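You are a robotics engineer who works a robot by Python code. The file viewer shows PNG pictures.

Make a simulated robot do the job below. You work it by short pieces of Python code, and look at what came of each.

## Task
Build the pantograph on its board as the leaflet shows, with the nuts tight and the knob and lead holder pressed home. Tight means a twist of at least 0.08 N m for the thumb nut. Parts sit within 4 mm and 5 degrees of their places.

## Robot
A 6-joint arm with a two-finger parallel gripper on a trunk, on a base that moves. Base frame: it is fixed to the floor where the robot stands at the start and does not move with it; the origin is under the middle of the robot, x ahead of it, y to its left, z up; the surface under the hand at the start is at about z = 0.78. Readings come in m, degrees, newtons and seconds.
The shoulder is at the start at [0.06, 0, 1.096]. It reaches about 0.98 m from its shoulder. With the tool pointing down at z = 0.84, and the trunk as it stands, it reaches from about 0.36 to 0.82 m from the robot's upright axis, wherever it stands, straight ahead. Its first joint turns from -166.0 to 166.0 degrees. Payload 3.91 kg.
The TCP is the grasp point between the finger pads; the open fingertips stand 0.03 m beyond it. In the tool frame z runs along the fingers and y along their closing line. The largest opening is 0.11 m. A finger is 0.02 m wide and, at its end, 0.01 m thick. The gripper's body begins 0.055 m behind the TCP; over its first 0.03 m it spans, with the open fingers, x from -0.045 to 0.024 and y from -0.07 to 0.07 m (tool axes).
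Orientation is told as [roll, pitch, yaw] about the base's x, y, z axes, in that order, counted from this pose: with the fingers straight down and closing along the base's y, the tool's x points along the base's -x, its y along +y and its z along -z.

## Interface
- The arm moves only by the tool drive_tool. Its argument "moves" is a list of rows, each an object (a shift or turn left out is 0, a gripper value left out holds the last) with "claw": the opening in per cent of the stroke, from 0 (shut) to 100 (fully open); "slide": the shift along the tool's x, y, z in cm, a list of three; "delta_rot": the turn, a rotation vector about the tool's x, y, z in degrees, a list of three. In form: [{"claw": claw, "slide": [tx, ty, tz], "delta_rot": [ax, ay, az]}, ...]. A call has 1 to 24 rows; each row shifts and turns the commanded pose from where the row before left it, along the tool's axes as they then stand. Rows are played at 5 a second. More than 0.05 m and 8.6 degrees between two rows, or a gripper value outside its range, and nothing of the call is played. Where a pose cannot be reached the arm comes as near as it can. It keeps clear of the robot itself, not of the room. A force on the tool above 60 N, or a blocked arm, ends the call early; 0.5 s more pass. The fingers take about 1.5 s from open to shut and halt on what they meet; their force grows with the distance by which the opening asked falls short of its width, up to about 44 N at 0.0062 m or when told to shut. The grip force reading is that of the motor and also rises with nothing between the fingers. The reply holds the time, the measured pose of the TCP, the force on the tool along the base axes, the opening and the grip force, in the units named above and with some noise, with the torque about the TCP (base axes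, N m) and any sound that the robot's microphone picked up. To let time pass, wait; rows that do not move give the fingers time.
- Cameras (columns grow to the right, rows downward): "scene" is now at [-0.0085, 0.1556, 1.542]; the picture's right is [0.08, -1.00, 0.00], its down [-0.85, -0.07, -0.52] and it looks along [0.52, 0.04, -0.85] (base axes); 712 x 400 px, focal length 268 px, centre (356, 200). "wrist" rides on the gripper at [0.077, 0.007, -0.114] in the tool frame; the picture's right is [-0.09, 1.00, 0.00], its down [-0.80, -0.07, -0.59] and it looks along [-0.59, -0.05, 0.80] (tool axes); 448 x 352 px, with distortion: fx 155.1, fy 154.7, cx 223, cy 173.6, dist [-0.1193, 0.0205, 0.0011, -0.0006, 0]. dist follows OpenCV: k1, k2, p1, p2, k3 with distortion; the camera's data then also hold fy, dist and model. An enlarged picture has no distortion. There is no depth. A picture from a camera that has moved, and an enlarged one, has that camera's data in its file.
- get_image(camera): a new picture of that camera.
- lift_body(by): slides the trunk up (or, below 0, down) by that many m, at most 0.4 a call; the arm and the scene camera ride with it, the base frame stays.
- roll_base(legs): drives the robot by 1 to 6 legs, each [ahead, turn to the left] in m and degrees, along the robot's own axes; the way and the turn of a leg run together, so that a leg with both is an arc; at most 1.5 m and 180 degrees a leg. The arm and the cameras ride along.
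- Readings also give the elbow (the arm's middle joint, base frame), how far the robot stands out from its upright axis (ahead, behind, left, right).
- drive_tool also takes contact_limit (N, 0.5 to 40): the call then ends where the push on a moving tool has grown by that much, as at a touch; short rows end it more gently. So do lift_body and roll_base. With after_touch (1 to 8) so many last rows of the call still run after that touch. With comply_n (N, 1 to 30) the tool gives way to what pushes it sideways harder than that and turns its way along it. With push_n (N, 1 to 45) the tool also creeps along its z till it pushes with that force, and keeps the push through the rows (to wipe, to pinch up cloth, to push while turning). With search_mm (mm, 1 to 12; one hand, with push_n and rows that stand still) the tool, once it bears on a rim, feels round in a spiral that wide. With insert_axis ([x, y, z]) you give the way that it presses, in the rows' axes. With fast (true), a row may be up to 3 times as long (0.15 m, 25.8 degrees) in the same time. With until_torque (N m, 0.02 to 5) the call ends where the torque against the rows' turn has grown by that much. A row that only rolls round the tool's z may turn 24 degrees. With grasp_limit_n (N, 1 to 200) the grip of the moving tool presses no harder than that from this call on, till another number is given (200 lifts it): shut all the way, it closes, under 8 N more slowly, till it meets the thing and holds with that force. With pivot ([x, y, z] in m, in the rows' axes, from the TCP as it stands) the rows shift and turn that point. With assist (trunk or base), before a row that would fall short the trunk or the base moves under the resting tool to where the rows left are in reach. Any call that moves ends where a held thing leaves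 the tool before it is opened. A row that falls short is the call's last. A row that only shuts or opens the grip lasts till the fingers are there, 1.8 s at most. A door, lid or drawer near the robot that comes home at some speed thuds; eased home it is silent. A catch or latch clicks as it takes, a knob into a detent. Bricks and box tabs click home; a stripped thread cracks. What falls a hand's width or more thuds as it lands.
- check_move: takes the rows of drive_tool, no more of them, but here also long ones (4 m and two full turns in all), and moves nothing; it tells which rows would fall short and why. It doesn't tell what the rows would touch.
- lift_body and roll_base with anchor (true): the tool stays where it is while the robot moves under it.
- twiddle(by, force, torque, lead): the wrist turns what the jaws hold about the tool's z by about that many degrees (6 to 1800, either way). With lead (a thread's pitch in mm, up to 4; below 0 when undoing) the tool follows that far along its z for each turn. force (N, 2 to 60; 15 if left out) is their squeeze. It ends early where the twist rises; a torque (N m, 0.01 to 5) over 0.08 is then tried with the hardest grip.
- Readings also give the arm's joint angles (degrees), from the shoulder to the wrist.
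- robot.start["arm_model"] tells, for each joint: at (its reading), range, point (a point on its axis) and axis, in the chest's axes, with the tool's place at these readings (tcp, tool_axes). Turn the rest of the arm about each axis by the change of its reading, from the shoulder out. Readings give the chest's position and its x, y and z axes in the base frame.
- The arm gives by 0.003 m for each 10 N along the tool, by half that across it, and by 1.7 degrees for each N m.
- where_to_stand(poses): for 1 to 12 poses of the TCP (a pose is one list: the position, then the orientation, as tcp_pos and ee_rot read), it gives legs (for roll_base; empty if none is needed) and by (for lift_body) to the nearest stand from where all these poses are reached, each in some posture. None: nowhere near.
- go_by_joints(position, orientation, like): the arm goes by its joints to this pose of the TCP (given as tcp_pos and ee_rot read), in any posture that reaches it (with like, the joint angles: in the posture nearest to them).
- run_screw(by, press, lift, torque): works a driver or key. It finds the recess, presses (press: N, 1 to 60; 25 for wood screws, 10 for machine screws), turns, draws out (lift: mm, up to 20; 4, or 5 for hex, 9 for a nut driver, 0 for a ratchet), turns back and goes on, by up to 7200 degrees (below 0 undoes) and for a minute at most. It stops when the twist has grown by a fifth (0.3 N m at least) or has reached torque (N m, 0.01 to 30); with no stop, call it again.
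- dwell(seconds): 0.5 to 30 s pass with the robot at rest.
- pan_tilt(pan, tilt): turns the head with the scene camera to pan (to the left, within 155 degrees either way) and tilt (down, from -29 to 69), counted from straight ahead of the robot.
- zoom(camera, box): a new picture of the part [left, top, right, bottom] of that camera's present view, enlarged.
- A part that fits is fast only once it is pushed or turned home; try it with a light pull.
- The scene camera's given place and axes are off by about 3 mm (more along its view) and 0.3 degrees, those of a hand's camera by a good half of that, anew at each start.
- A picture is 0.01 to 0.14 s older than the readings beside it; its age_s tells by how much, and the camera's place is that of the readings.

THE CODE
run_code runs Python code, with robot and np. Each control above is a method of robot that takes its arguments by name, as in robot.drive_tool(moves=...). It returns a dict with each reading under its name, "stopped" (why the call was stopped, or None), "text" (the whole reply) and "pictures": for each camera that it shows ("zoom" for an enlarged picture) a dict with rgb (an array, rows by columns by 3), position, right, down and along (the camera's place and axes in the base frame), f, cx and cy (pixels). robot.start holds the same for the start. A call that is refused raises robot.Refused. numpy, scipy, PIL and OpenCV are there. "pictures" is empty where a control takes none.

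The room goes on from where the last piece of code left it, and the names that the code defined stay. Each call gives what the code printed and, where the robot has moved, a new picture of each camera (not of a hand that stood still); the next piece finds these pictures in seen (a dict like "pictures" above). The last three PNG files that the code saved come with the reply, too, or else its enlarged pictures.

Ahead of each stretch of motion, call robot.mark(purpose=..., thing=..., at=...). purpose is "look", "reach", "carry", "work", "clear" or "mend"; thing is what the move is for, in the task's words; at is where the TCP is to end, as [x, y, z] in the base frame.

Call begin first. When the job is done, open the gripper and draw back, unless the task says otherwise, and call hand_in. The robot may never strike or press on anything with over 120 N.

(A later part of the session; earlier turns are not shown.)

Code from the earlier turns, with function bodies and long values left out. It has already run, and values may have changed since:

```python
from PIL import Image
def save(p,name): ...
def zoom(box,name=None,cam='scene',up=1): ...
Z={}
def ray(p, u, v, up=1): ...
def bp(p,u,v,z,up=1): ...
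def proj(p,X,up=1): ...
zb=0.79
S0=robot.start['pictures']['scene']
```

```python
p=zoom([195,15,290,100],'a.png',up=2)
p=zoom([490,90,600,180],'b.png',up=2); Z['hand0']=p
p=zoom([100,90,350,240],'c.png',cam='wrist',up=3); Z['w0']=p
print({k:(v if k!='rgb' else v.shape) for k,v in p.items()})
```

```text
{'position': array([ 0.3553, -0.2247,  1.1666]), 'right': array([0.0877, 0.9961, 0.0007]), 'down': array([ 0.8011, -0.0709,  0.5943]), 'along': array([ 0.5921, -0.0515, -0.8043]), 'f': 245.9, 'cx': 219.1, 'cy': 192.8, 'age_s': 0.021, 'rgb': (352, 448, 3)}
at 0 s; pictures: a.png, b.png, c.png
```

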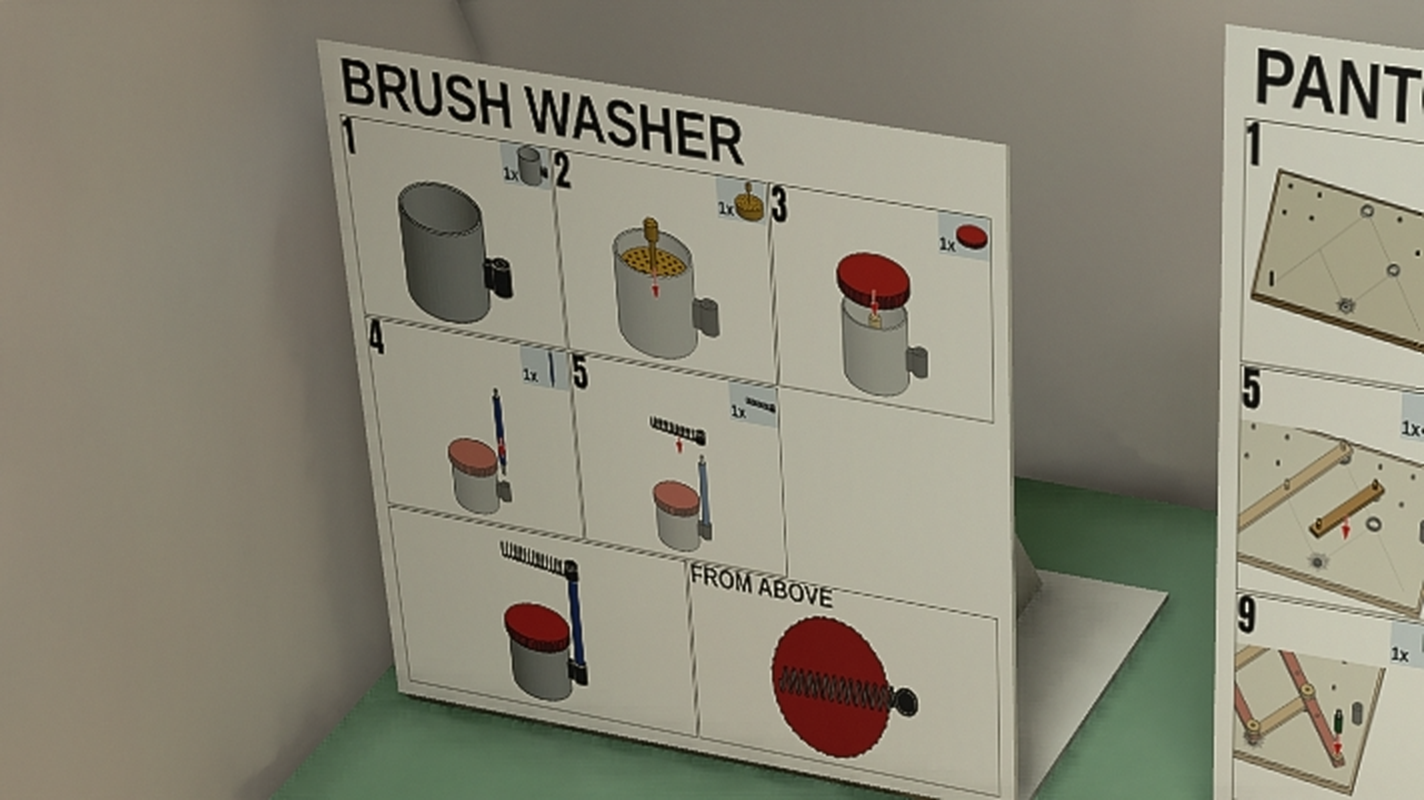

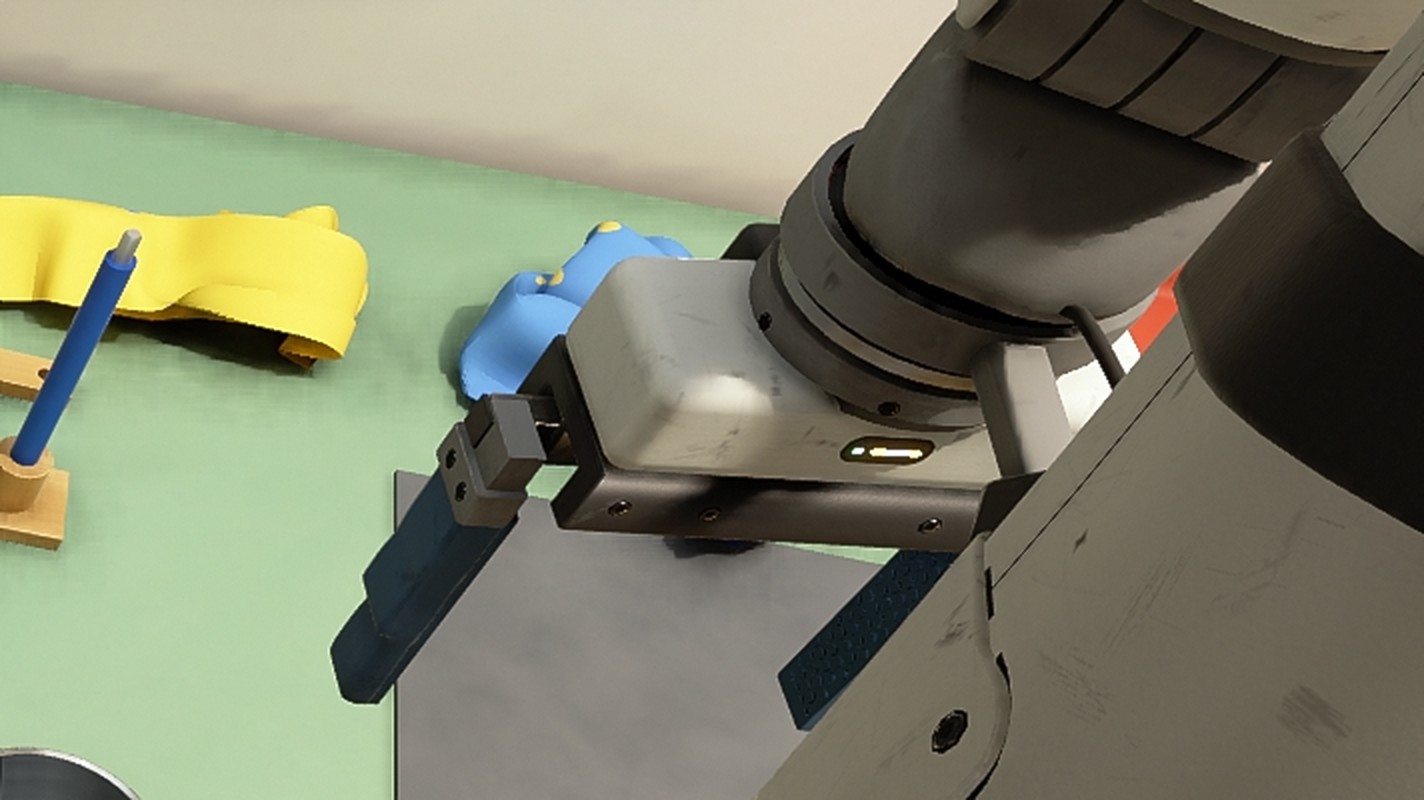

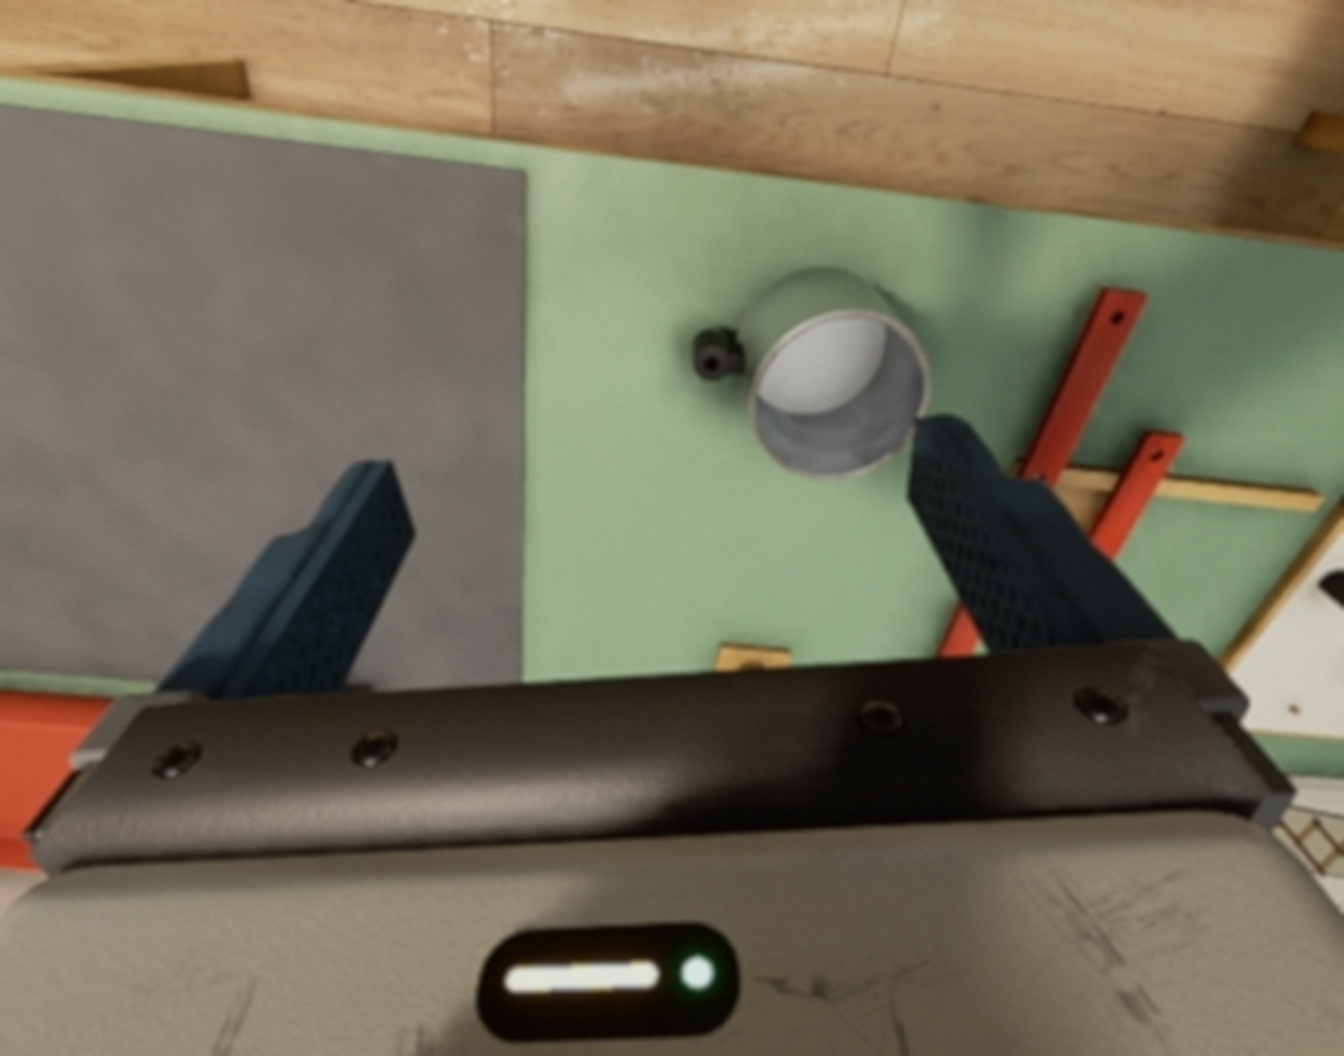

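```python
from scipy.spatial.transform import Rotation as Rot
from scipy.optimize import least_squares
from scipy import ndimage as ndi
from PIL import ImageDraw
R0=np.diag([-1.,1,-1])
def Rof(e): return Rot.from_euler('xyz',e,degrees=True).as_matrix()@R0
def eul(R): return Rot.from_matrix(R@R0.T).as_euler('xyz',degrees=True)
W0=robot.start['pictures']['wrist']
cur={'scene':S0,'wrist':W0}
def projfull(p,X):
    d=np.asarray(X)-np.array(p['position']); zz=d@p['along']; x=d@p['right']/zz; y=d@p['down']/zz
    if 'dist' in p:
        k1,k2,p1,p2,k3=p['dist']; r2=x*x+y*y; k=1+k1*r2+k2*r2*r2
        x,y=x*k+2*p1*x*y+p2*(r2+2*x*x), y*k+p1*(r2+2*y*y)+2*p2*x*y
    return np.array([p['cx']+p['f']*x,p['cy']+p.get('fy',p['f'])*y])
def fresh(cam):
    cur[cam]=robot.get_image(camera=cam)['pictures'][cam]; return cur[cam]
def zat(X,cam='scene',k=6,name=None,up=2,new=True):
    p=fresh(cam) if new else cur[cam]
    H,Wd=p['rgb'].shape[:2]; u,v=projfull(p,X); w=Wd/k/2; h=H/k/2
    u=np.clip(u,w,Wd-w); v=np.clip(v,h,H-h)
    return zoom([float(u-w),float(v-h),float(u+w),float(v+h)],name,cam,up)
def img(p,up=2,gain=1,gamma=1):
    a=np.clip((np.asarray(p['rgb'])/255.)**gamma*gain*255,0,255).astype(np.uint8)
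    im=Image.fromarray(a); return im.resize((int(im.width*up),int(im.height*up)),Image.BICUBIC)
def tile(ims,name,cols=2):
    w=max(i.width for i in ims);h=max(i.height for i in ims); rows=(len(ims)+cols-1)//cols
    T=Image.new('RGB',(w*cols,h*rows))
    for i,m in enumerate(ims): T.paste(m,((i%cols)*w,(i//cols)*h))
    T.save(name)
def draw(im,p,pts,up=2,col=(255,0,255),line=False):
    d=ImageDraw.Draw(im); q=proj(p,np.atleast_2d(pts),up)
    if line: d.line([tuple(x) for x in q],fill=col,width=1)
    else:
        for u,v in q: d.line([u-5,v,u+5,v],fill=col); d.line([u,v-5,u,v+5],fill=col)
    return im
t0=np.array(robot.start['tcp_pos']); Rt=Rof(robot.start['ee_rot'])
print(t0,robot.start['ee_rot'])
ims=[]
for s in (-1,1):
    p=zat(t0+Rt@[0,s*.055,.025],'wrist'); Z['fing%d'%s]=p
    ims.append(draw(img(p,2,gamma=.6),p,[t0+Rt@[x,s*.055,.03] for x in(-.01,.01)]))
    print(p['f'],p['cx'],p['cy'],p['position'])
tile(ims,'a.png')
ims=[]
for i,X in enumerate([[.52,0,.8],[.62,.22,.8],[.75,.3,.8],[.62,.42,.8]]):
    p=zat(X,'wrist',k=6); Z['w0_%d'%i]=p; ims.append(img(p,1.5))
tile(ims,'b.png')
r=robot.get_image(camera='wrist'); print(r.keys(), r['text'])
```

```text
[ 0.4335 -0.2321  1.0525] [0.0, 0.0, 0.0]
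874.5 533.0 264.1 [ 0.3553 -0.2247  1.1666]
868.1 -87.9 312.4 [ 0.3553 -0.2247  1.1666]
dict_keys(['stopped', 'text', 'taken', 'pictures']) taken
at 0 s; pictures: a.png, b.png
```

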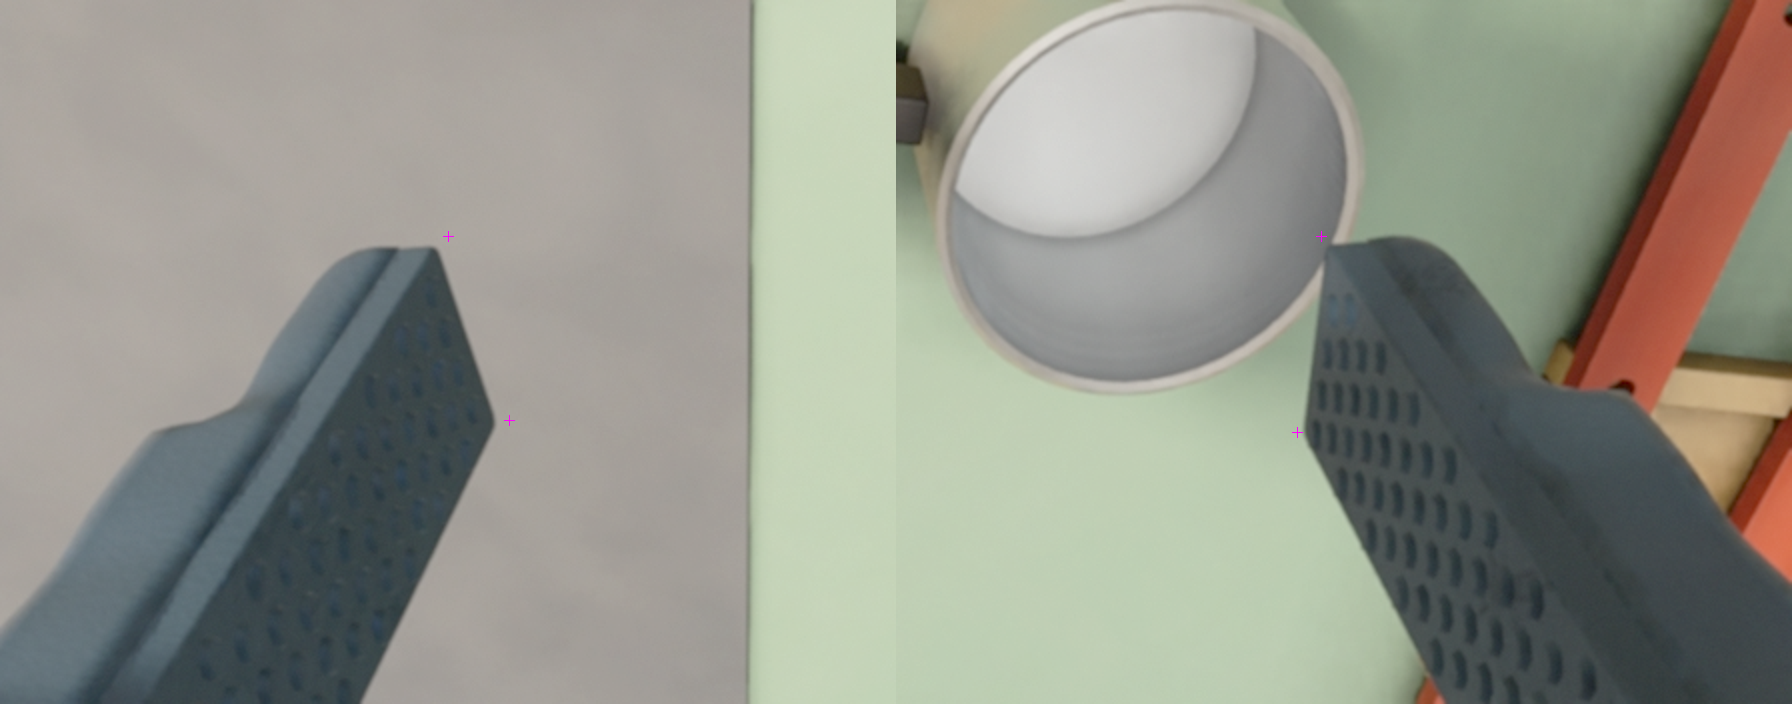

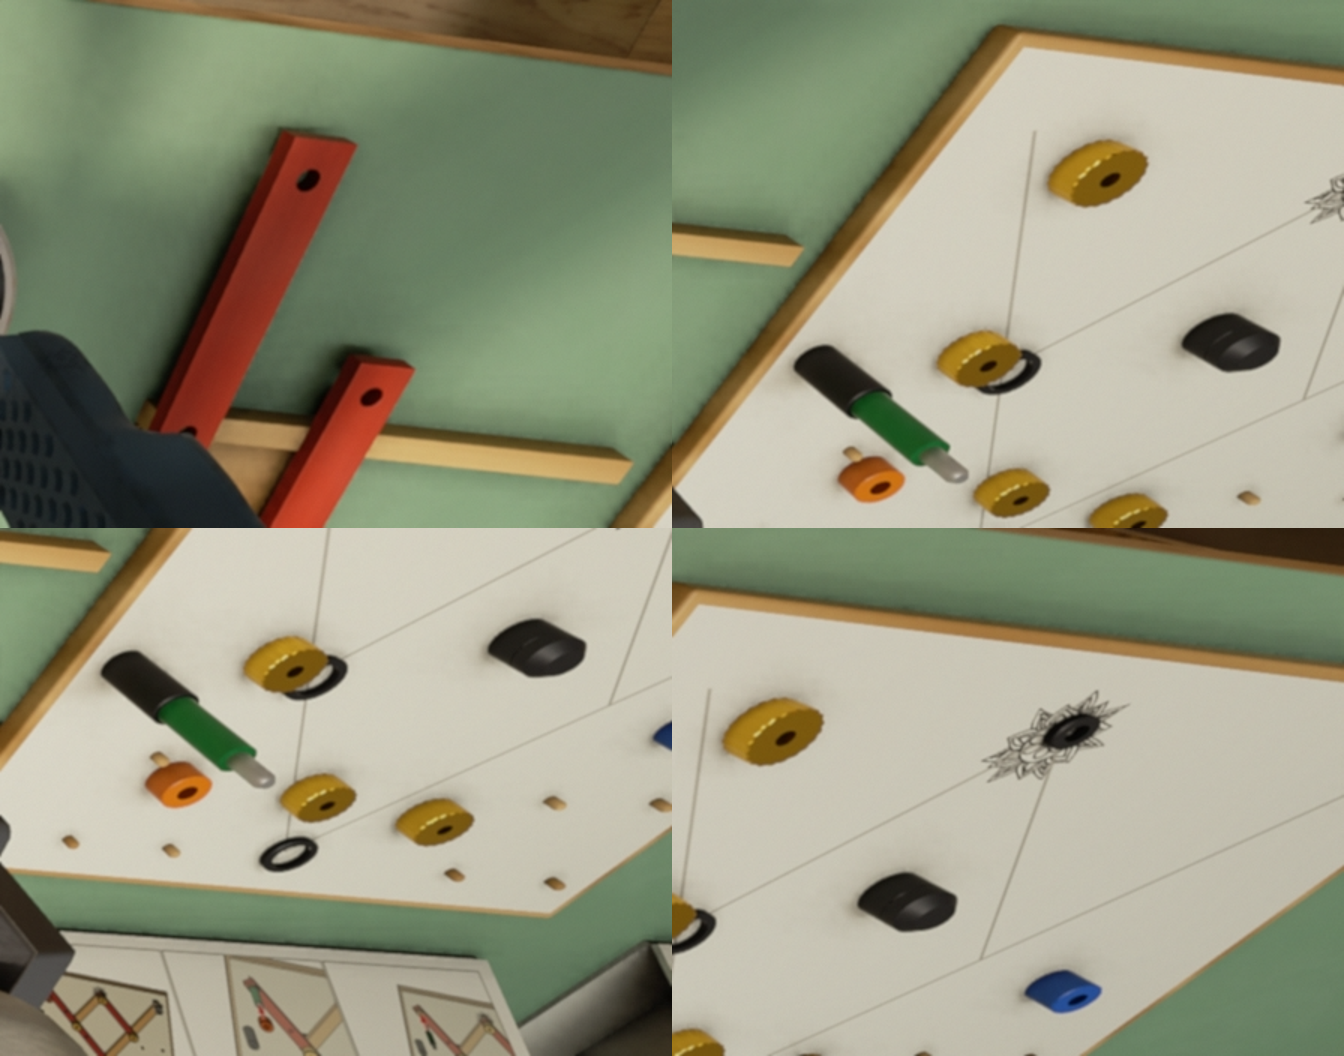

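```python
def tri(rays):
    A=np.zeros((3,3));b=np.zeros(3)
    for o,d in rays:
        M=np.eye(3)-np.outer(d,d);A+=M;b+=M@o
    X=np.linalg.solve(A,b); return X,[round(float(np.linalg.norm(np.cross(X-o,d)))*1000,2) for o,d in rays]
for n,a,b in [('lr near',('r',824,720),('w0_0',308,180)),('sr near',('r',676,498),('w0_0',371,396.5)),('line end',('b3',720,635),('w0_1',1035-672,131)),('nut4',('b3',616,546),('w0_1',1110-672,179.5)),
 ('nut3',('b3',638,282),('w0_1',988.5-672,366)),('orange',('b3',707,90),('w0_1',880-672,487.5)),('nut2',('b2',1026,457),('w0_1',1020.5-672,500)),('M',('b1',903,126),('w0_1',1304-672,398)),
 ('paper NR',('b3',800,752),('w0_1',1023-672,47)),('nut1',('b2',691,354),('w0_2',444.5,830-528)),('spacer',('b2',216,514),('w0_3',1078-672,999-528)),('holder top',('b3',890,118),('w0_1',963-672,477))]:
    print(n,*tri([ray(Z[a[0]],a[1],a[2],2),ray(Z[b[0]],b[1],b[2],1.5)]))
# finger corners -> camera offset
obs=[('fing-1',436,247,[.01,-.055,.03]),('fing-1',495.5,424,[-.01,-.055,.03]),('fing1',1326-896,245,[.01,.055,.03]),('fing1',1303.5-896,437,[-.01,.055,.03])]
def res(x):
    return np.concatenate([proj(Z[k],t0+Rt@(np.array(P)*[x[3],1,1]+x[:3]),2)-[u,v] for k,u,v,P in obs])
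s=least_squares(res,[0,0,0,1.]); print(s.x,s.fun)
# leaflet top
for n,u,v,ub,vb in [('L',297,17.5,296,102),('R',408,32.5,392,119)]:
    B=bp(S0,ub,vb,.78); X,e=tri([ray(S0,u,v),(B,np.array([0,0,1.]))]); print(n,B,X,e)
poses=[[.618,.506,.83,0,0,30],[.928,-.057,.82,0,0,80],[.928,-.057,.93,0,0,80],[.62,-.04,.82,0,0,0],[.558,.204,.86,0,0,0],[.803,.31,.84,0,0,0]]
print(robot.where_to_stand(poses=poses)['text'])
for u,v in [(350,274),(333,295),(322,400),(450,274)]:
    print(bp(S0,u,v,.3),bp(S0,u,v,.2))
```

```text
lr near [ 0.4836 -0.0134  0.8048] [1.22, 1.22]
sr near [0.5611 0.0287 0.8055] [1.05, 1.05]
line end [0.554  0.2039 0.7979] [1.75, 1.75]
nut4 [0.5722 0.2325 0.8087] [1.58, 1.58]
nut3 [0.6635 0.2354 0.8091] [1.68, 1.68]
orange [0.7359 0.2226 0.8103] [1.49, 1.49]
nut2 [0.7514 0.2964 0.8096] [1.65, 1.65]
M [0.7046 0.4054 0.7992] [1.88, 1.88]
paper NR [0.5189 0.1806 0.7975] [1.66, 1.66]
nut1 [0.774  0.3645 0.8099] [2.05, 2.05]
spacer [0.7226 0.4471 0.8113] [2.12, 2.12]
holder top [0.662  0.169  0.8767] [1.14, 1.14]
[ 0.0008 -0.0003 -0.0026  0.9591] [-0.1807 -0.3449  0.2468  1.1032  0.8783  0.492  -0.9958 -1.2428]
L [0.9188 0.4896 0.78  ] [0.9277 0.4586 1.102 ] [32.29, 32.29]
R [0.8486 0.08   0.78  ] [0.8481 0.0752 1.1151] [4.78, 4.78]
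legs: [[0.225, 0.0]]
by: 0.0
[0.3405 0.2126 0.3   ] [0.3686 0.2171 0.2   ]
[0.2408 0.2792 0.3   ] [0.2609 0.2891 0.2   ]
[-0.1367  0.2721  0.3   ] [-0.1471  0.2815  0.2   ]
[ 0.3789 -0.2496  0.3   ] [ 0.4101 -0.2822  0.2   ]
at 0 s; pictures: scene, wrist
```

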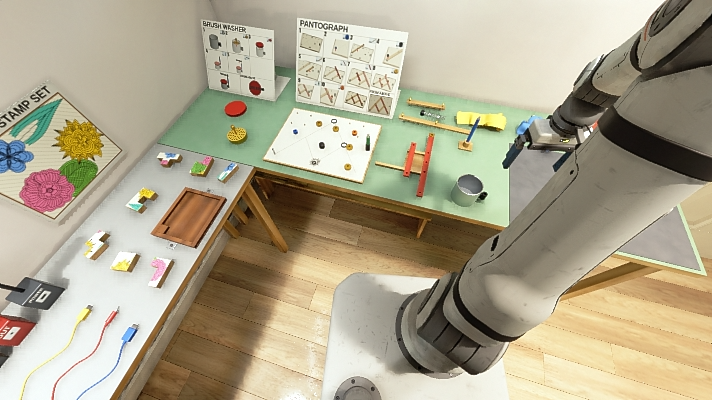

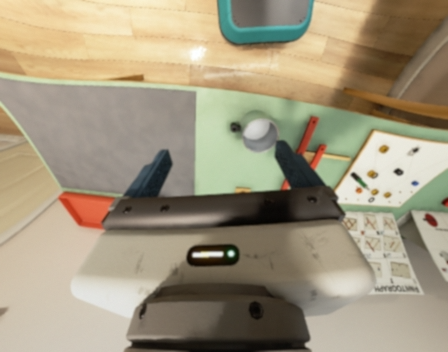

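```python
p=zoom([200,140,560,330],'a.png',up=2)
BL=bp(S0,296,102,.783);BR=bp(S0,392,119,.783); e=(BR-BL)/np.linalg.norm(BR-BL)
for B,(u,v) in [(BL,(297,17.5)),(BR,(408,32.5))]:
    o,d=ray(S0,u,v); X=o+d*((B-o)@e)/(d@e); print(B,X)
p=zoom([150,0,448,150],'b.png',cam='wrist',up=2); Z['wfloor']=p
print(p['f'],p['cx'],p['cy'])
```

```text
[0.9151 0.4883 0.783 ] [1.0609 0.4633 1.0441]
[0.8452 0.0803 0.783 ] [0.9781 0.0575 1.05  ]
193.0 108.1 270.1
at 0 s; pictures: a.png, b.png
```

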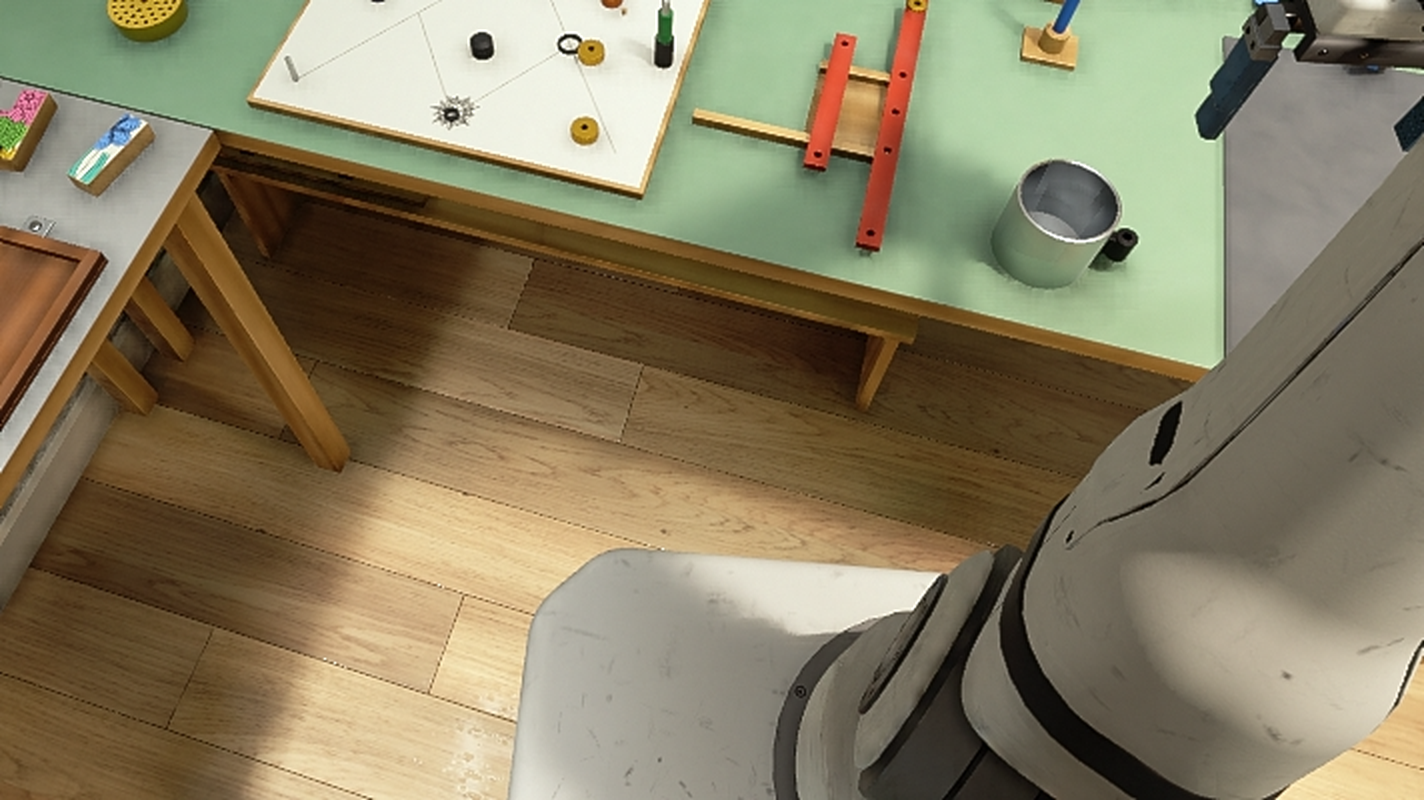

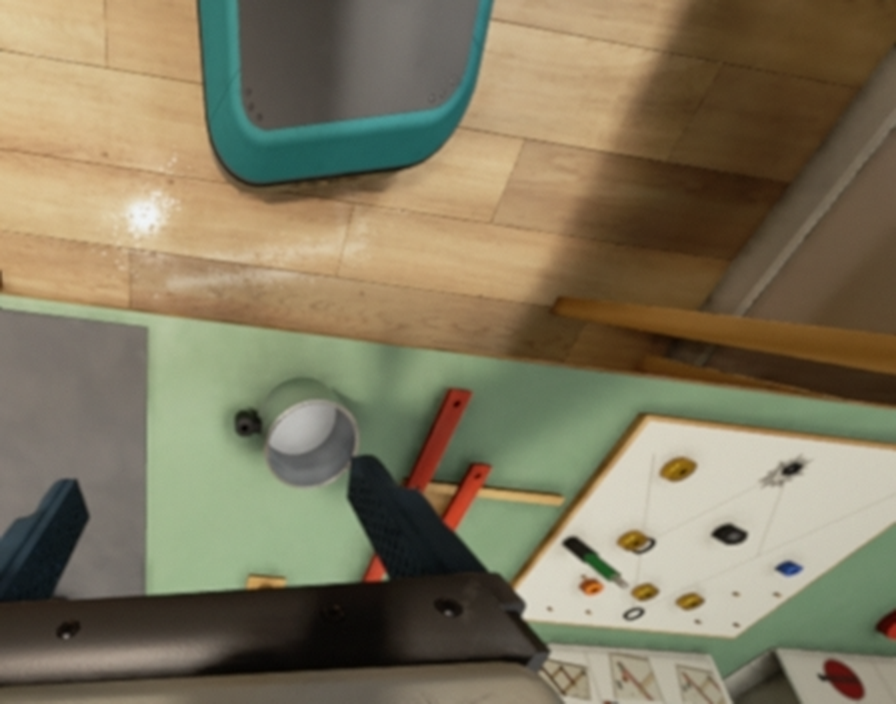

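```python
from scipy.spatial.transform import Slerp
last=robot.start
def upd(r,show=True):
    global last
    last=r
    if show:
        print('t',r['time_s'],'tcp',r['tcp_pos'],'rot',r['ee_rot'],'F',r['contact_force'],'T',r['ft_torque'],'w',r['width'],'g',r['grasp_force'],'stop',r['stopped'])
        for k in r:
            if k not in robot.start: print('  ',k,':',r[k])
    return r
def pose(): return np.array(last['tcp_pos'],float),Rof(last['ee_rot'])
def Y(y): return Rof([0,0,y])
def rows_from(ps,Rs,claws=None):
    out=[]
    for i in range(1,len(ps)):
        row={'slide':[float(x) for x in Rs[i-1].T@(ps[i]-ps[i-1])*100],'delta_rot':[float(x) for x in Rot.from_matrix(Rs[i-1].T@Rs[i]).as_rotvec(degrees=True)]}
        if claws is not None: row['claw']=float(np.clip(claws[i],0,100))
        out.append(row)
    return out
def plan(wps,width=None,v=.046,w=8.0,blend=.04,ramp=2.0,start=None):
    # wps: list of (pos, euler); euler is interpolated as given (yaw not wrapped)
    q0=np.r_[last['tcp_pos'],last['ee_rot']] if start is None else np.array(start,float)
    Q=[q0]+[np.r_[p,e] for p,e in wps]
    pts=[Q[0]]
    for i in range(1,len(Q)):
        if i<len(Q)-1:
            la=np.linalg.norm((Q[i]-Q[i-1])[:3]);lb=np.linalg.norm((Q[i+1]-Q[i])[:3])
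            a=Q[i]+(Q[i-1]-Q[i])*min(.5,blend/max(la,1e-6)); b=Q[i]+(Q[i+1]-Q[i])*min(.5,blend/max(lb,1e-6))
            pts+=list(np.linspace(pts[-1],a,30)[1:])
            pts+=[(1-t)**2*a+2*t*(1-t)*Q[i]+t*t*b for t in np.linspace(0,1,30)[1:]]
        else: pts+=list(np.linspace(pts[-1],Q[i],30)[1:])
    pts=np.array(pts); d=np.diff(pts,axis=0)
    s=np.r_[0,np.cumsum(np.maximum(np.linalg.norm(d[:,:3],axis=1)/v,np.linalg.norm(d[:,3:],axis=1)/w)+1e-9)]
    N=1
    while True:
        k=np.arange(N); sp=np.minimum(1,np.minimum(k+1,N-k)/(ramp+1))
        if sp.sum()>=s[-1]: break
        N+=1
    ss=np.r_[0,np.cumsum(sp)]/sp.sum()*s[-1]
    q=np.stack([np.interp(ss,s,pts[:,j]) for j in range(6)],1)
    cl=None
    if width is not None:
        cl=np.full(N+1,width/.11*100)
    return rows_from(q[:,:3],[Rof(e) for e in q[:,3:]],cl)
def go(wps,width=None,v=.046,w=8.0,blend=.04,ramp=2.0,start=None,**kw):
    rows=plan(wps,width,v,w,blend,ramp,start)
    n=int(np.ceil(len(rows)/24)); m=int(np.ceil(len(rows)/n))
    for i in range(0,len(rows),m):
        r=upd(robot.drive_tool(moves=rows[i:i+m],**kw))
        if r['stopped']: break
    return r
def mark(purpose,thing,at): robot.mark(purpose=purpose,thing=thing,at=[float(x) for x in at])
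mark('reach','blue spacer',[0.502,-0.355,1.0525])
r=upd(robot.roll_base(legs=[[0.145,-15]])); print(r['text'])
```

```text
t 2.0 tcp [0.5028, -0.3437, 1.0516] rot [0.0, 0.0, -14.9] F [-0.5, 0.4, -0.2] T [0.05, 0.02, 0.01] w 0.1099 g 0.0 stop None
time_s: 2.0
tcp_pos: [0.5028, -0.3437, 1.0516]
ee_rot: [0.0, 0.0, -14.9]
contact_force: [-0.5, 0.4, -0.2]
ft_torque: [0.05, 0.02, 0.01]
width: 0.1099
grasp_force: 0.0
joint angles: [31.8, 14.5, 0.0, 116.9, 0.0, 48.6, -31.8]
elbow: [0.2974, -0.1234, 1.4731]
trunk travel left (down, up): [-0.521, 0.089]
robot x, y, heading: [0.1471, -0.008, -14.7]
stands out: [0.492, 0.26, 0.263, 0.302]
chest position: [0.1461, -0.0088, 1.0966]
chest axes: [[0.9662, -0.2578, 0.0003], [0.2578, 0.9662, 0.0], [-0.0003, 0.0001, 1.0]]
head pan, tilt: [4.7, 58.7]
at 2 s; pictures: scene, wrist
```

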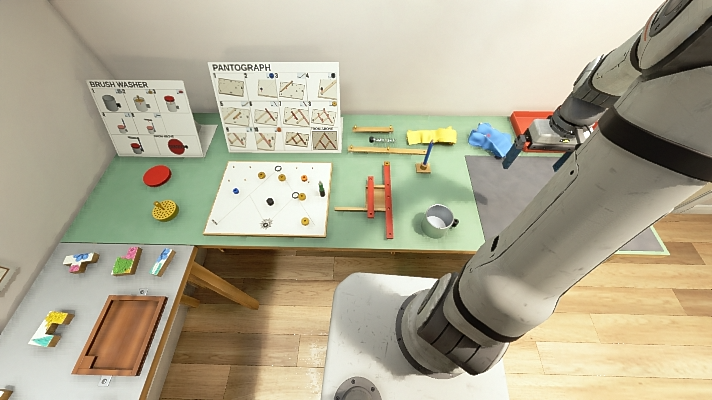

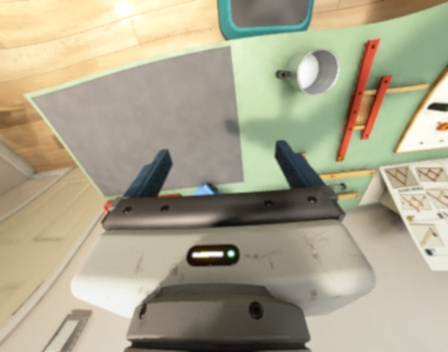

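```python
S1=fresh('scene')
spots={'sP':[.64,.47,.8],'sT':[.62,.33,.8],'sA':[.78,.33,.8],'sB':[.69,.21,.82],'sE':[.57,.23,.8],'sSW':[.925,-.057,.8],'sLW1':[.83,-.02,.8],'sLW2':[.8,-.16,.8],'sR1':[.69,-.03,.8],'sR2':[.54,0,.8]}
for k,X in spots.items(): Z[k]=zat(X,'scene',k=7,new=False)
tile([img(Z[k],1.5) for k in ['sP','sT','sA','sB']],'a.png')
tile([img(Z[k],1.5) for k in ['sE','sSW','sLW1','sLW2']],'b.png')
tile([img(Z[k],1.5) for k in ['sR1','sR2']],'c.png')
print(S1['position'])
```

```text
[0.1776 0.1441 1.542 ]
at 2 s; pictures: none, as the robot has not moved
```

View /workdir/runs/start0/a.png

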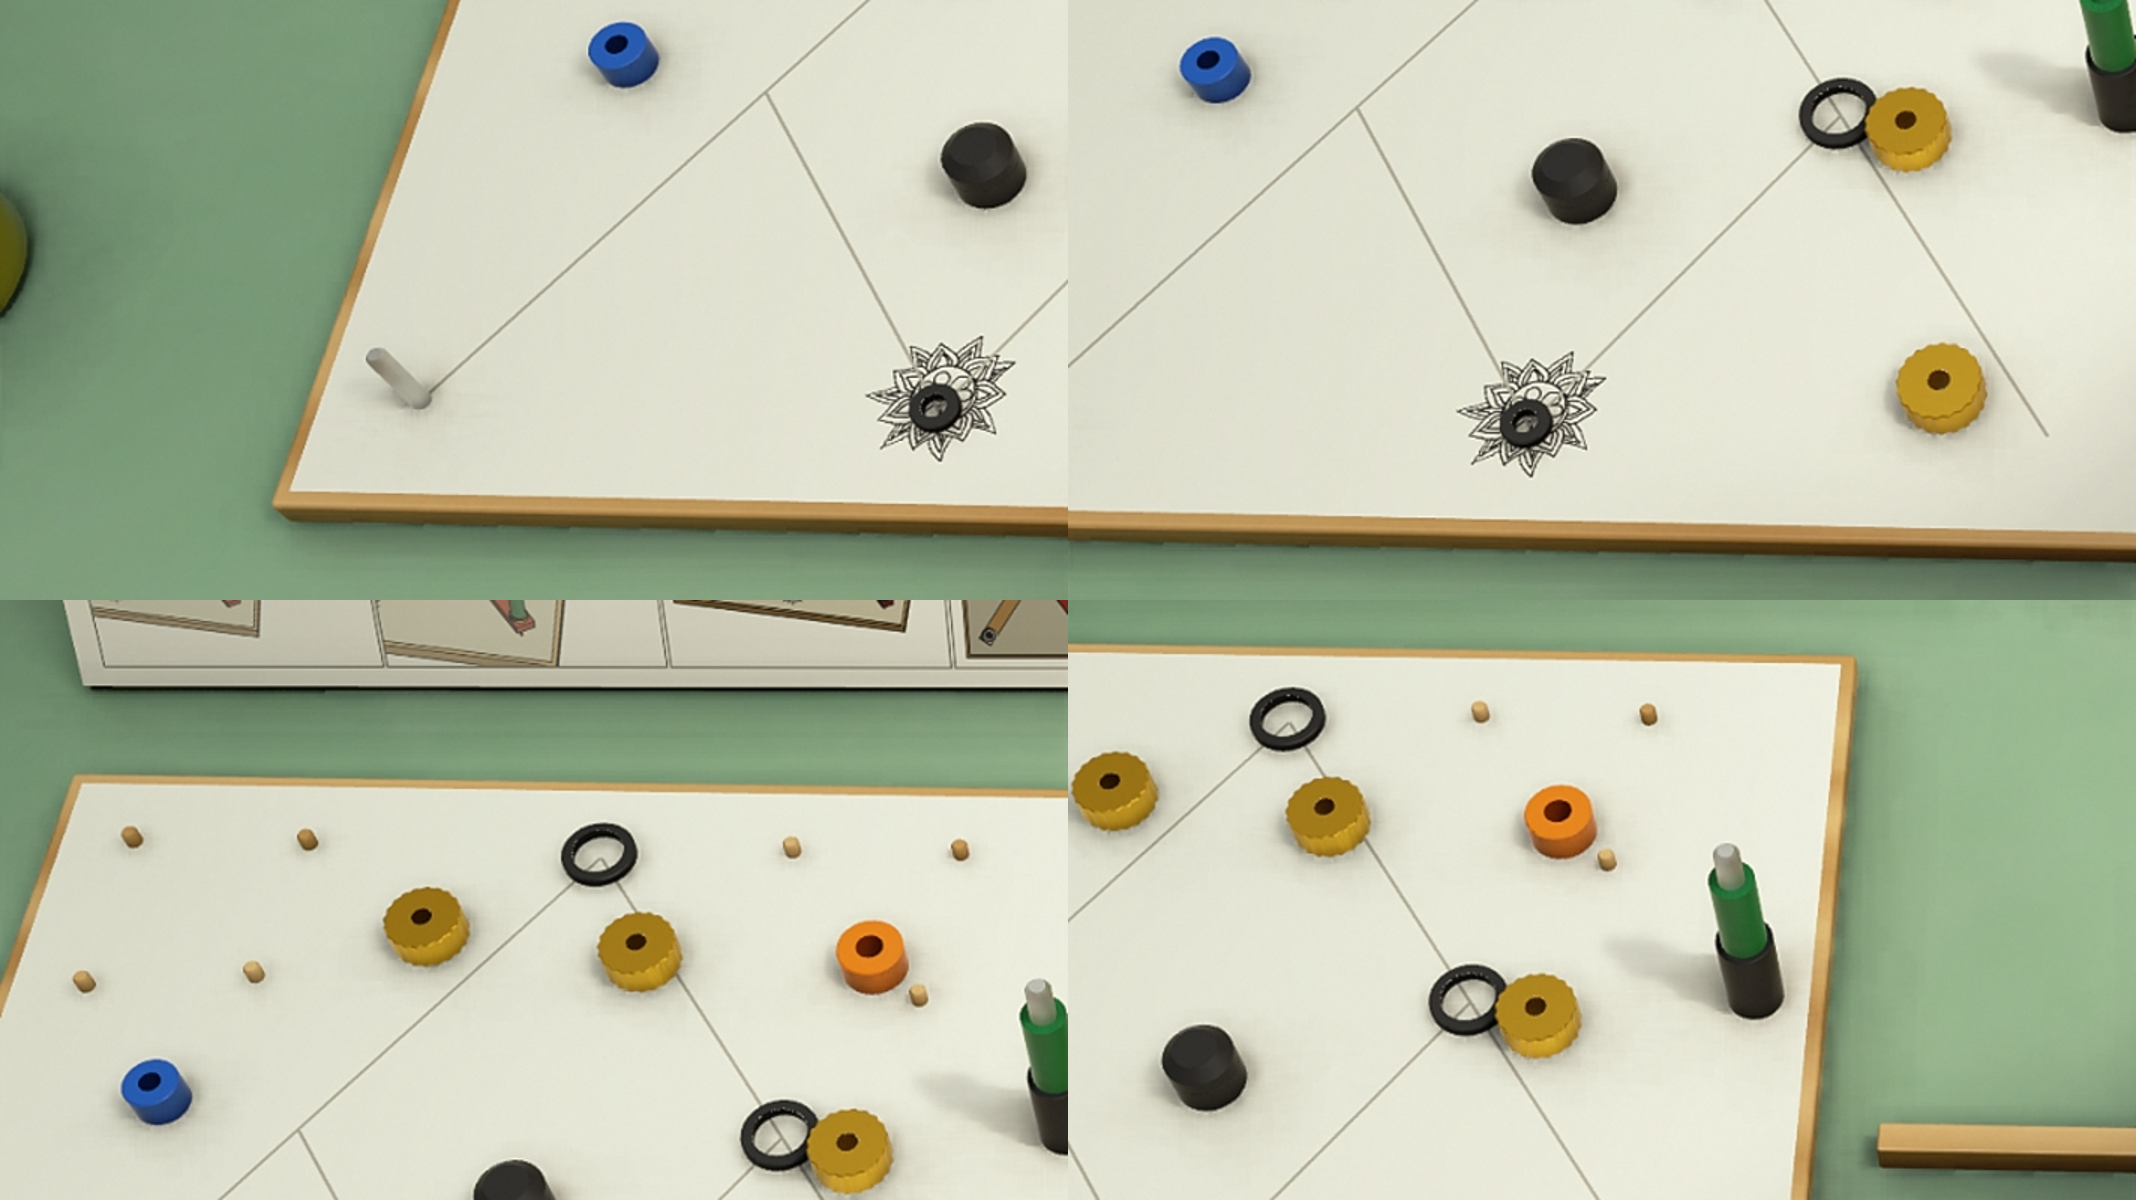

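View /workdir/runs/start0/b.png

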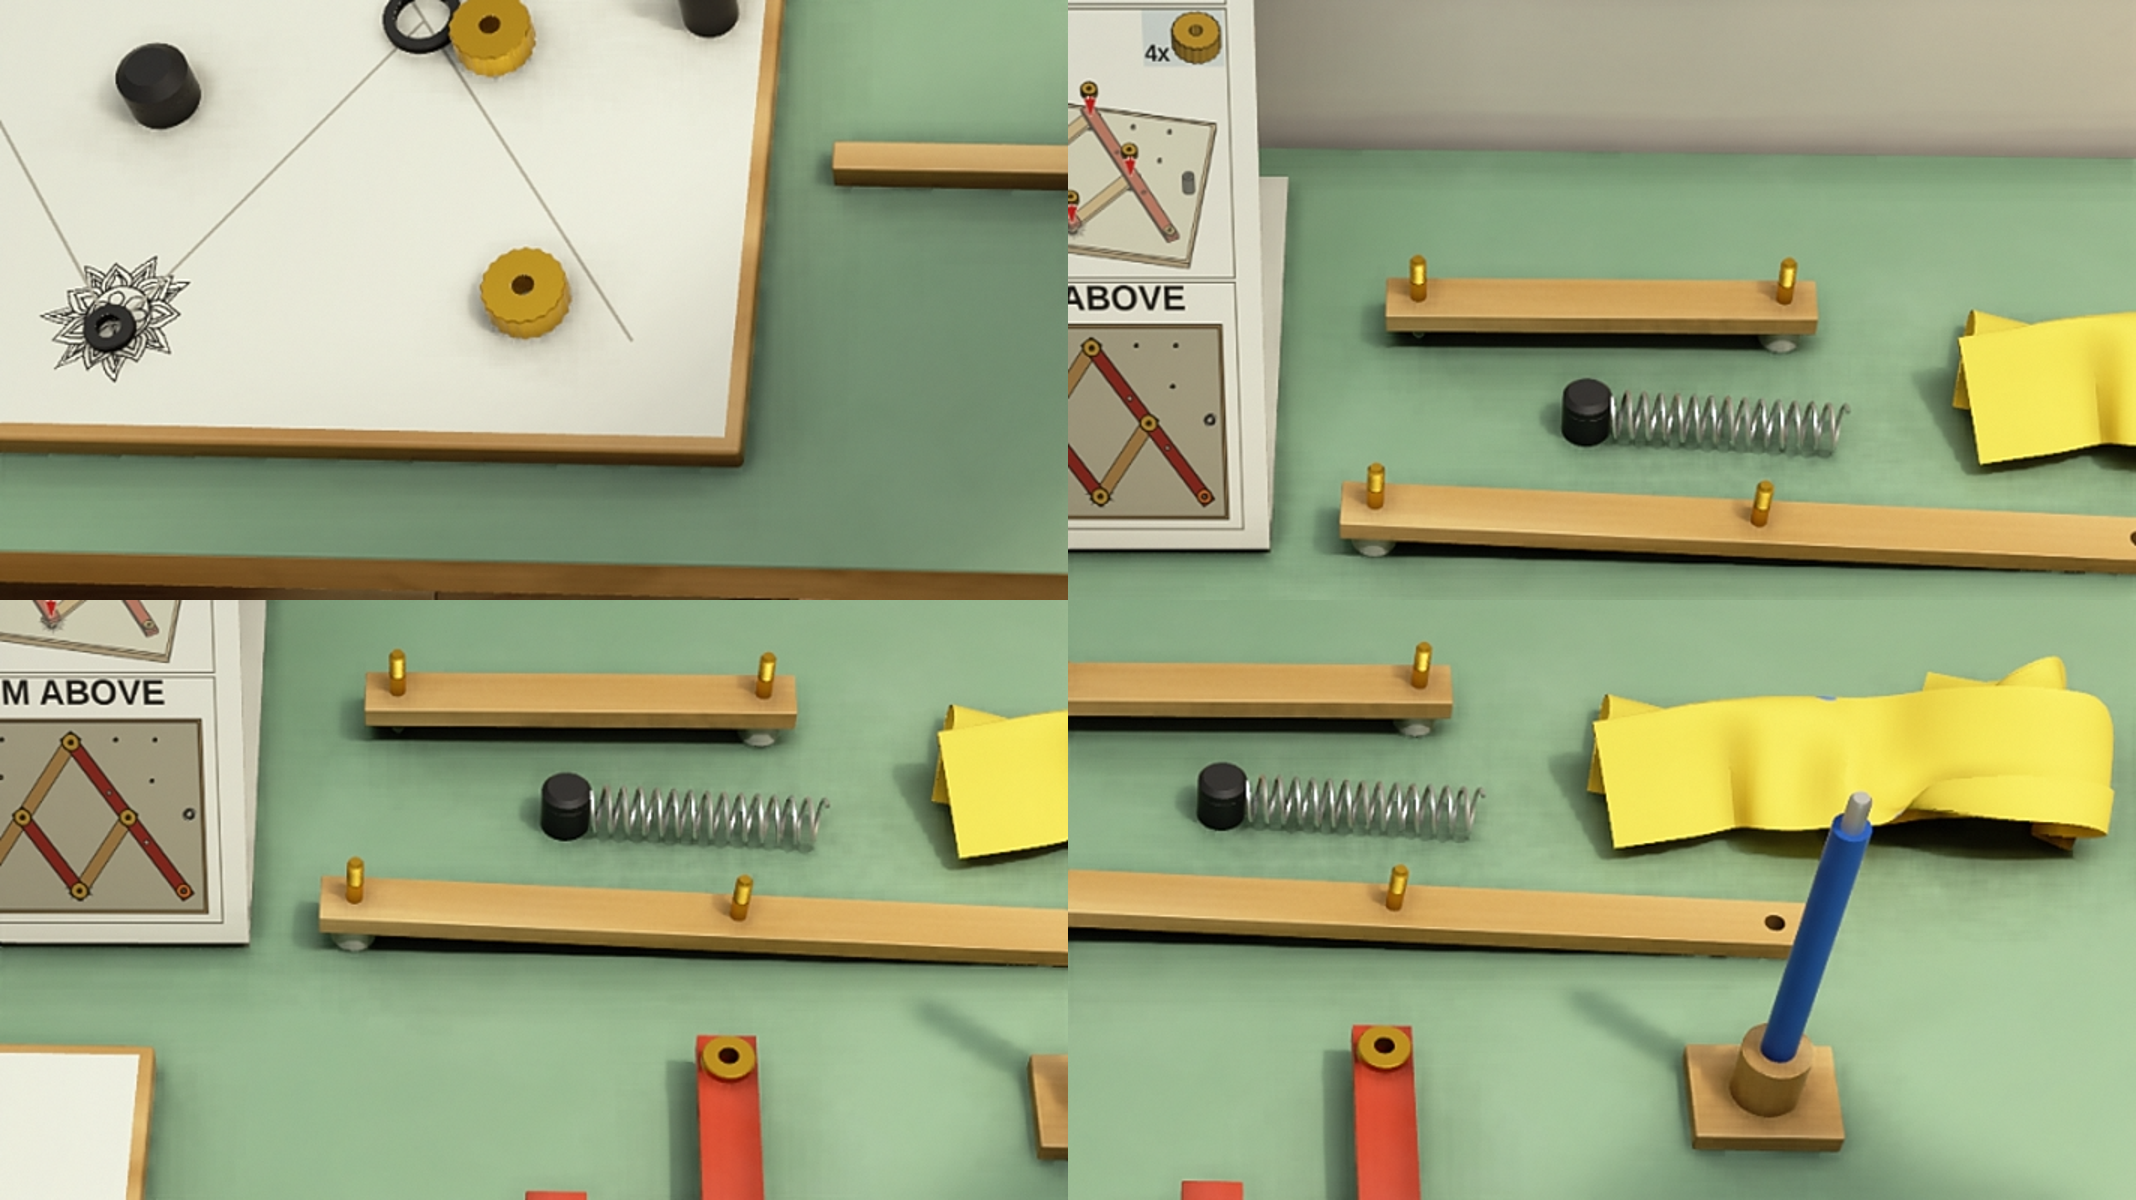

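```python
def circ(c,r,n=72,a0=0,a1=360,R=np.eye(3)):
    t=np.radians(np.linspace(a0,a1,n)); return np.asarray(c)+r*np.stack([np.cos(t),np.sin(t),0*t],1)@R.T
def samp(p,q):
    a=np.asarray(p['rgb']).astype(float)
    return np.stack([ndi.map_coordinates(a[...,k],[q[...,1]-.5,q[...,0]-.5],order=1,mode='nearest') for k in range(3)],-1)
def fitcirc(p,c,r,a0=0,a1=360,win=3,fixr=False,it=3,R=np.eye(3)):
    c=np.array(c,float)
    for _ in range(it):
        q=proj(p,circ(c,r,60,a0,a1,R)); tg=np.gradient(q,axis=0); nn=np.stack([tg[:,1],-tg[:,0]],1); nn/=np.linalg.norm(nn,axis=1)[:,None]
        ss=np.arange(-win-1,win+1.01,.1); pr=samp(p,q[:,None]+nn[:,None]*ss[None,:,None])
        g=np.linalg.norm(ndi.gaussian_filter1d(pr,6,axis=1,order=1),axis=2); g[:,:10]=0; g[:,-10:]=0
        e=q+nn*ss[g.argmax(1)][:,None]
        X=[]
        for u,v in e:
            o,d=ray(p,u,v); X.append(R.T@(o+d*((c-o)@R[:,2])/(d@R[:,2])-c))
        X=np.array(X)[:,:2]*1000
        s=least_squares(lambda x:np.linalg.norm(X-x[:2],axis=1)-(r*1000 if fixr else x[2]),[0,0,r*1000],loss='cauchy',f_scale=.15)
        c=c+R@np.r_[s.x[:2],0]/1000; r=r if fixr else s.x[2]/1000; win=max(2,win*.6)
    return c,r,float(np.median(np.abs(s.fun)))
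zs=.795
SP={}
for n,k,u,v,h,r in [('P','sP',420.5,398.5,0,0),('M','sP',765.5,93,0,0),('A','sA',600.5,858.5-600,0,0),('B','sB',1469-1068,1004-600,0,0),('E','sE',633,341,0,0),('T','sP',934,405,.004,0),
   ('spacer','sP',616,44.5,.013,.0035),('nut1','sA',421.5,316,.012,.003),('nut2','sA',636,342,.012,.003),('nut3','sA',847,542,.012,.003),('nut4','sE',522.5,284.5,.012,.003),('orange','sA',869,346,.014,.0045),('knob','sP',978,146,.02,0)]:
    X=bp(Z[k],u,v,zs+h,1.5)
    if r: X,r,e=fitcirc(Z[k],X,r)
    SP[n]=X; print(n,X,round(r*2000,2))
def offl(X,a,b):
    d=(SP[b]-SP[a])[:2]; d/=np.linalg.norm(d); w=(X-SP[a])[:2]; return np.array([w@d,d[0]*w[1]-d[1]*w[0]])
for n in ['nut1','nut2','nut3','nut4','knob','orange']: print(n,'PA',offl(SP[n],'P','A'),'AE',offl(SP[n],'A','E'),'TB',offl(SP[n],'T','B'),'MT',offl(SP[n],'M','T'))
print([round(float(np.linalg.norm((SP[a]-SP[b])[:2])),4) for a,b in ['PM','MA','AB','BE','TB','MT']])
def height(p,B,u,v,up=1.5):
    X,e=tri([ray(p,u,v,up),(np.asarray(B),np.array([0,0,1.]))]); return round(X[2]-B[2],4),e
print('post',height(Z['sP'],SP['P'],375,355))
B=bp(Z['sP'],274,503,zs,1.5); print('board',height(Z['sP'],B,290,520))
zt=zs-.012
a=bp(Z['sSW'],1386-1068,317,zt+.02,1.5);b=bp(Z['sSW'],1386.5-1068,279,zt+.02,1.5);c=bp(Z['sSW'],1817-1068,320,zt+.02,1.5)
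print('bar w,l',np.linalg.norm(a-b),np.linalg.norm(a-c),'thick',height(Z['sSW'],a,1386.5-1068,331.5))
s=bp(Z['sSW'],1418-1068,296,zt+.02,1.5); print('stud',s,height(Z['sSW'],s,1417.5-1068,259))
```

```text
P [0.6152 0.5027 0.795 ] 0
M [0.7058 0.4056 0.795 ] 0
A [0.7976 0.3091 0.795 ] 0
B [0.6756 0.2567 0.795 ] 0
E [0.554 0.203 0.795] 0
T [0.5842 0.353  0.799 ] 0
spacer [0.7231 0.4472 0.808 ] 6.86
nut1 [0.7739 0.3643 0.807 ] 6.37
nut2 [0.7514 0.2962 0.807 ] 6.43
nut3 [0.663  0.2349 0.807 ] 6.41
nut4 [0.5717 0.2318 0.807 ] 6.44
orange [0.7348 0.2221 0.809 ] 8.76
knob [0.661 0.335 0.815] 0
nut1 PA [0.2096 0.0206] AE [-0.0003 -0.06  ] TB [0.1225 0.1453] MT [-0.0461  0.065 ]
nut2 PA [ 0.2437 -0.0425] AE [ 0.0476 -0.0066] TB [0.1563 0.0821] MT [0.0017 0.1185]
nut3 PA [ 0.2277 -0.1489] AE [0.1531 0.0143] TB [ 0.1399 -0.0242] MT [0.1071 0.1397]
nut4 PA [ 0.1673 -0.2175] AE [ 0.238  -0.0194] TB [ 0.0792 -0.0925] MT [0.1921 0.1062]
knob PA [ 0.1535 -0.0817] AE [ 0.1149 -0.0783] TB [0.066  0.0433] MT [0.0692 0.047 ]
orange PA [ 0.2863 -0.1054] AE [0.0924 0.0547] TB [0.1986 0.019 ] MT [0.0463 0.1799]
[0.1328, 0.1331, 0.1327, 0.133, 0.1328, 0.1326]
post (np.float64(0.0286), [0.18, 0.18])
board (np.float64(-0.0107), [0.36, 0.36])
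bar w,l 0.01938557135062717 0.15674137310914443 thick (np.float64(-0.0072), [0.05, 0.05])
stud [0.9358 0.0096 0.803 ] (np.float64(0.0179), [0.08, 0.08])
at 2 s; pictures: none, as the robot has not moved
```

```python
wps=[([.655,.21,.965],[0,0,42]),([.663,.235,.885],[0,0,45])]
print(robot.check_move(moves=plan(wps,.042))['text'])
mark('reach','thumb nut lying where the bars go',[.663,.235,.83])
r=go(wps,width=.042)
V={}
def view(name,targets,cam='wrist',k=6,up=1.5,cols=3,fn='a.png',gamma=1,show=True):
    fresh(cam); ims=[]
    for n,X in targets.items():
        p=zat(X,cam,k=k,new=False); p['tcp']=np.array(last['tcp_pos']); p['rot']=np.array(last['ee_rot']); p['w']=last['width']; p['cam']=cam
        V[name,n]=p
        im=draw(img(p,up,gamma=gamma),cal(p),[X],up); ImageDraw.Draw(im).text((3,3),n,fill=(255,0,255)); ims.append(im)
    if show: tile(ims,fn,min(cols,len(ims)))
def cal(p): return p
view('h1',{n:SP[n] for n in ['nut3','nut2','nut4','orange','E','M']})
print(r['joint angles'],r['chest position'])
```

```text
every row is in reach
t 5.8 tcp [0.6652, 0.2352, 0.8846] rot [0.1, 0.5, 44.8] F [-0.2, -0.4, 0.2] T [0.01, 0.01, -0.01] w 0.0421 g 0.0 stop None
   joints allow a turn about the tool's z of : [180.0, -150.0]
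[-44.3, 40.8, 0.0, 104.9, -0.1, 34.7, -15.3] [0.1464, -0.0088, 1.0966]
at 6 s; pictures: scene, wrist
```

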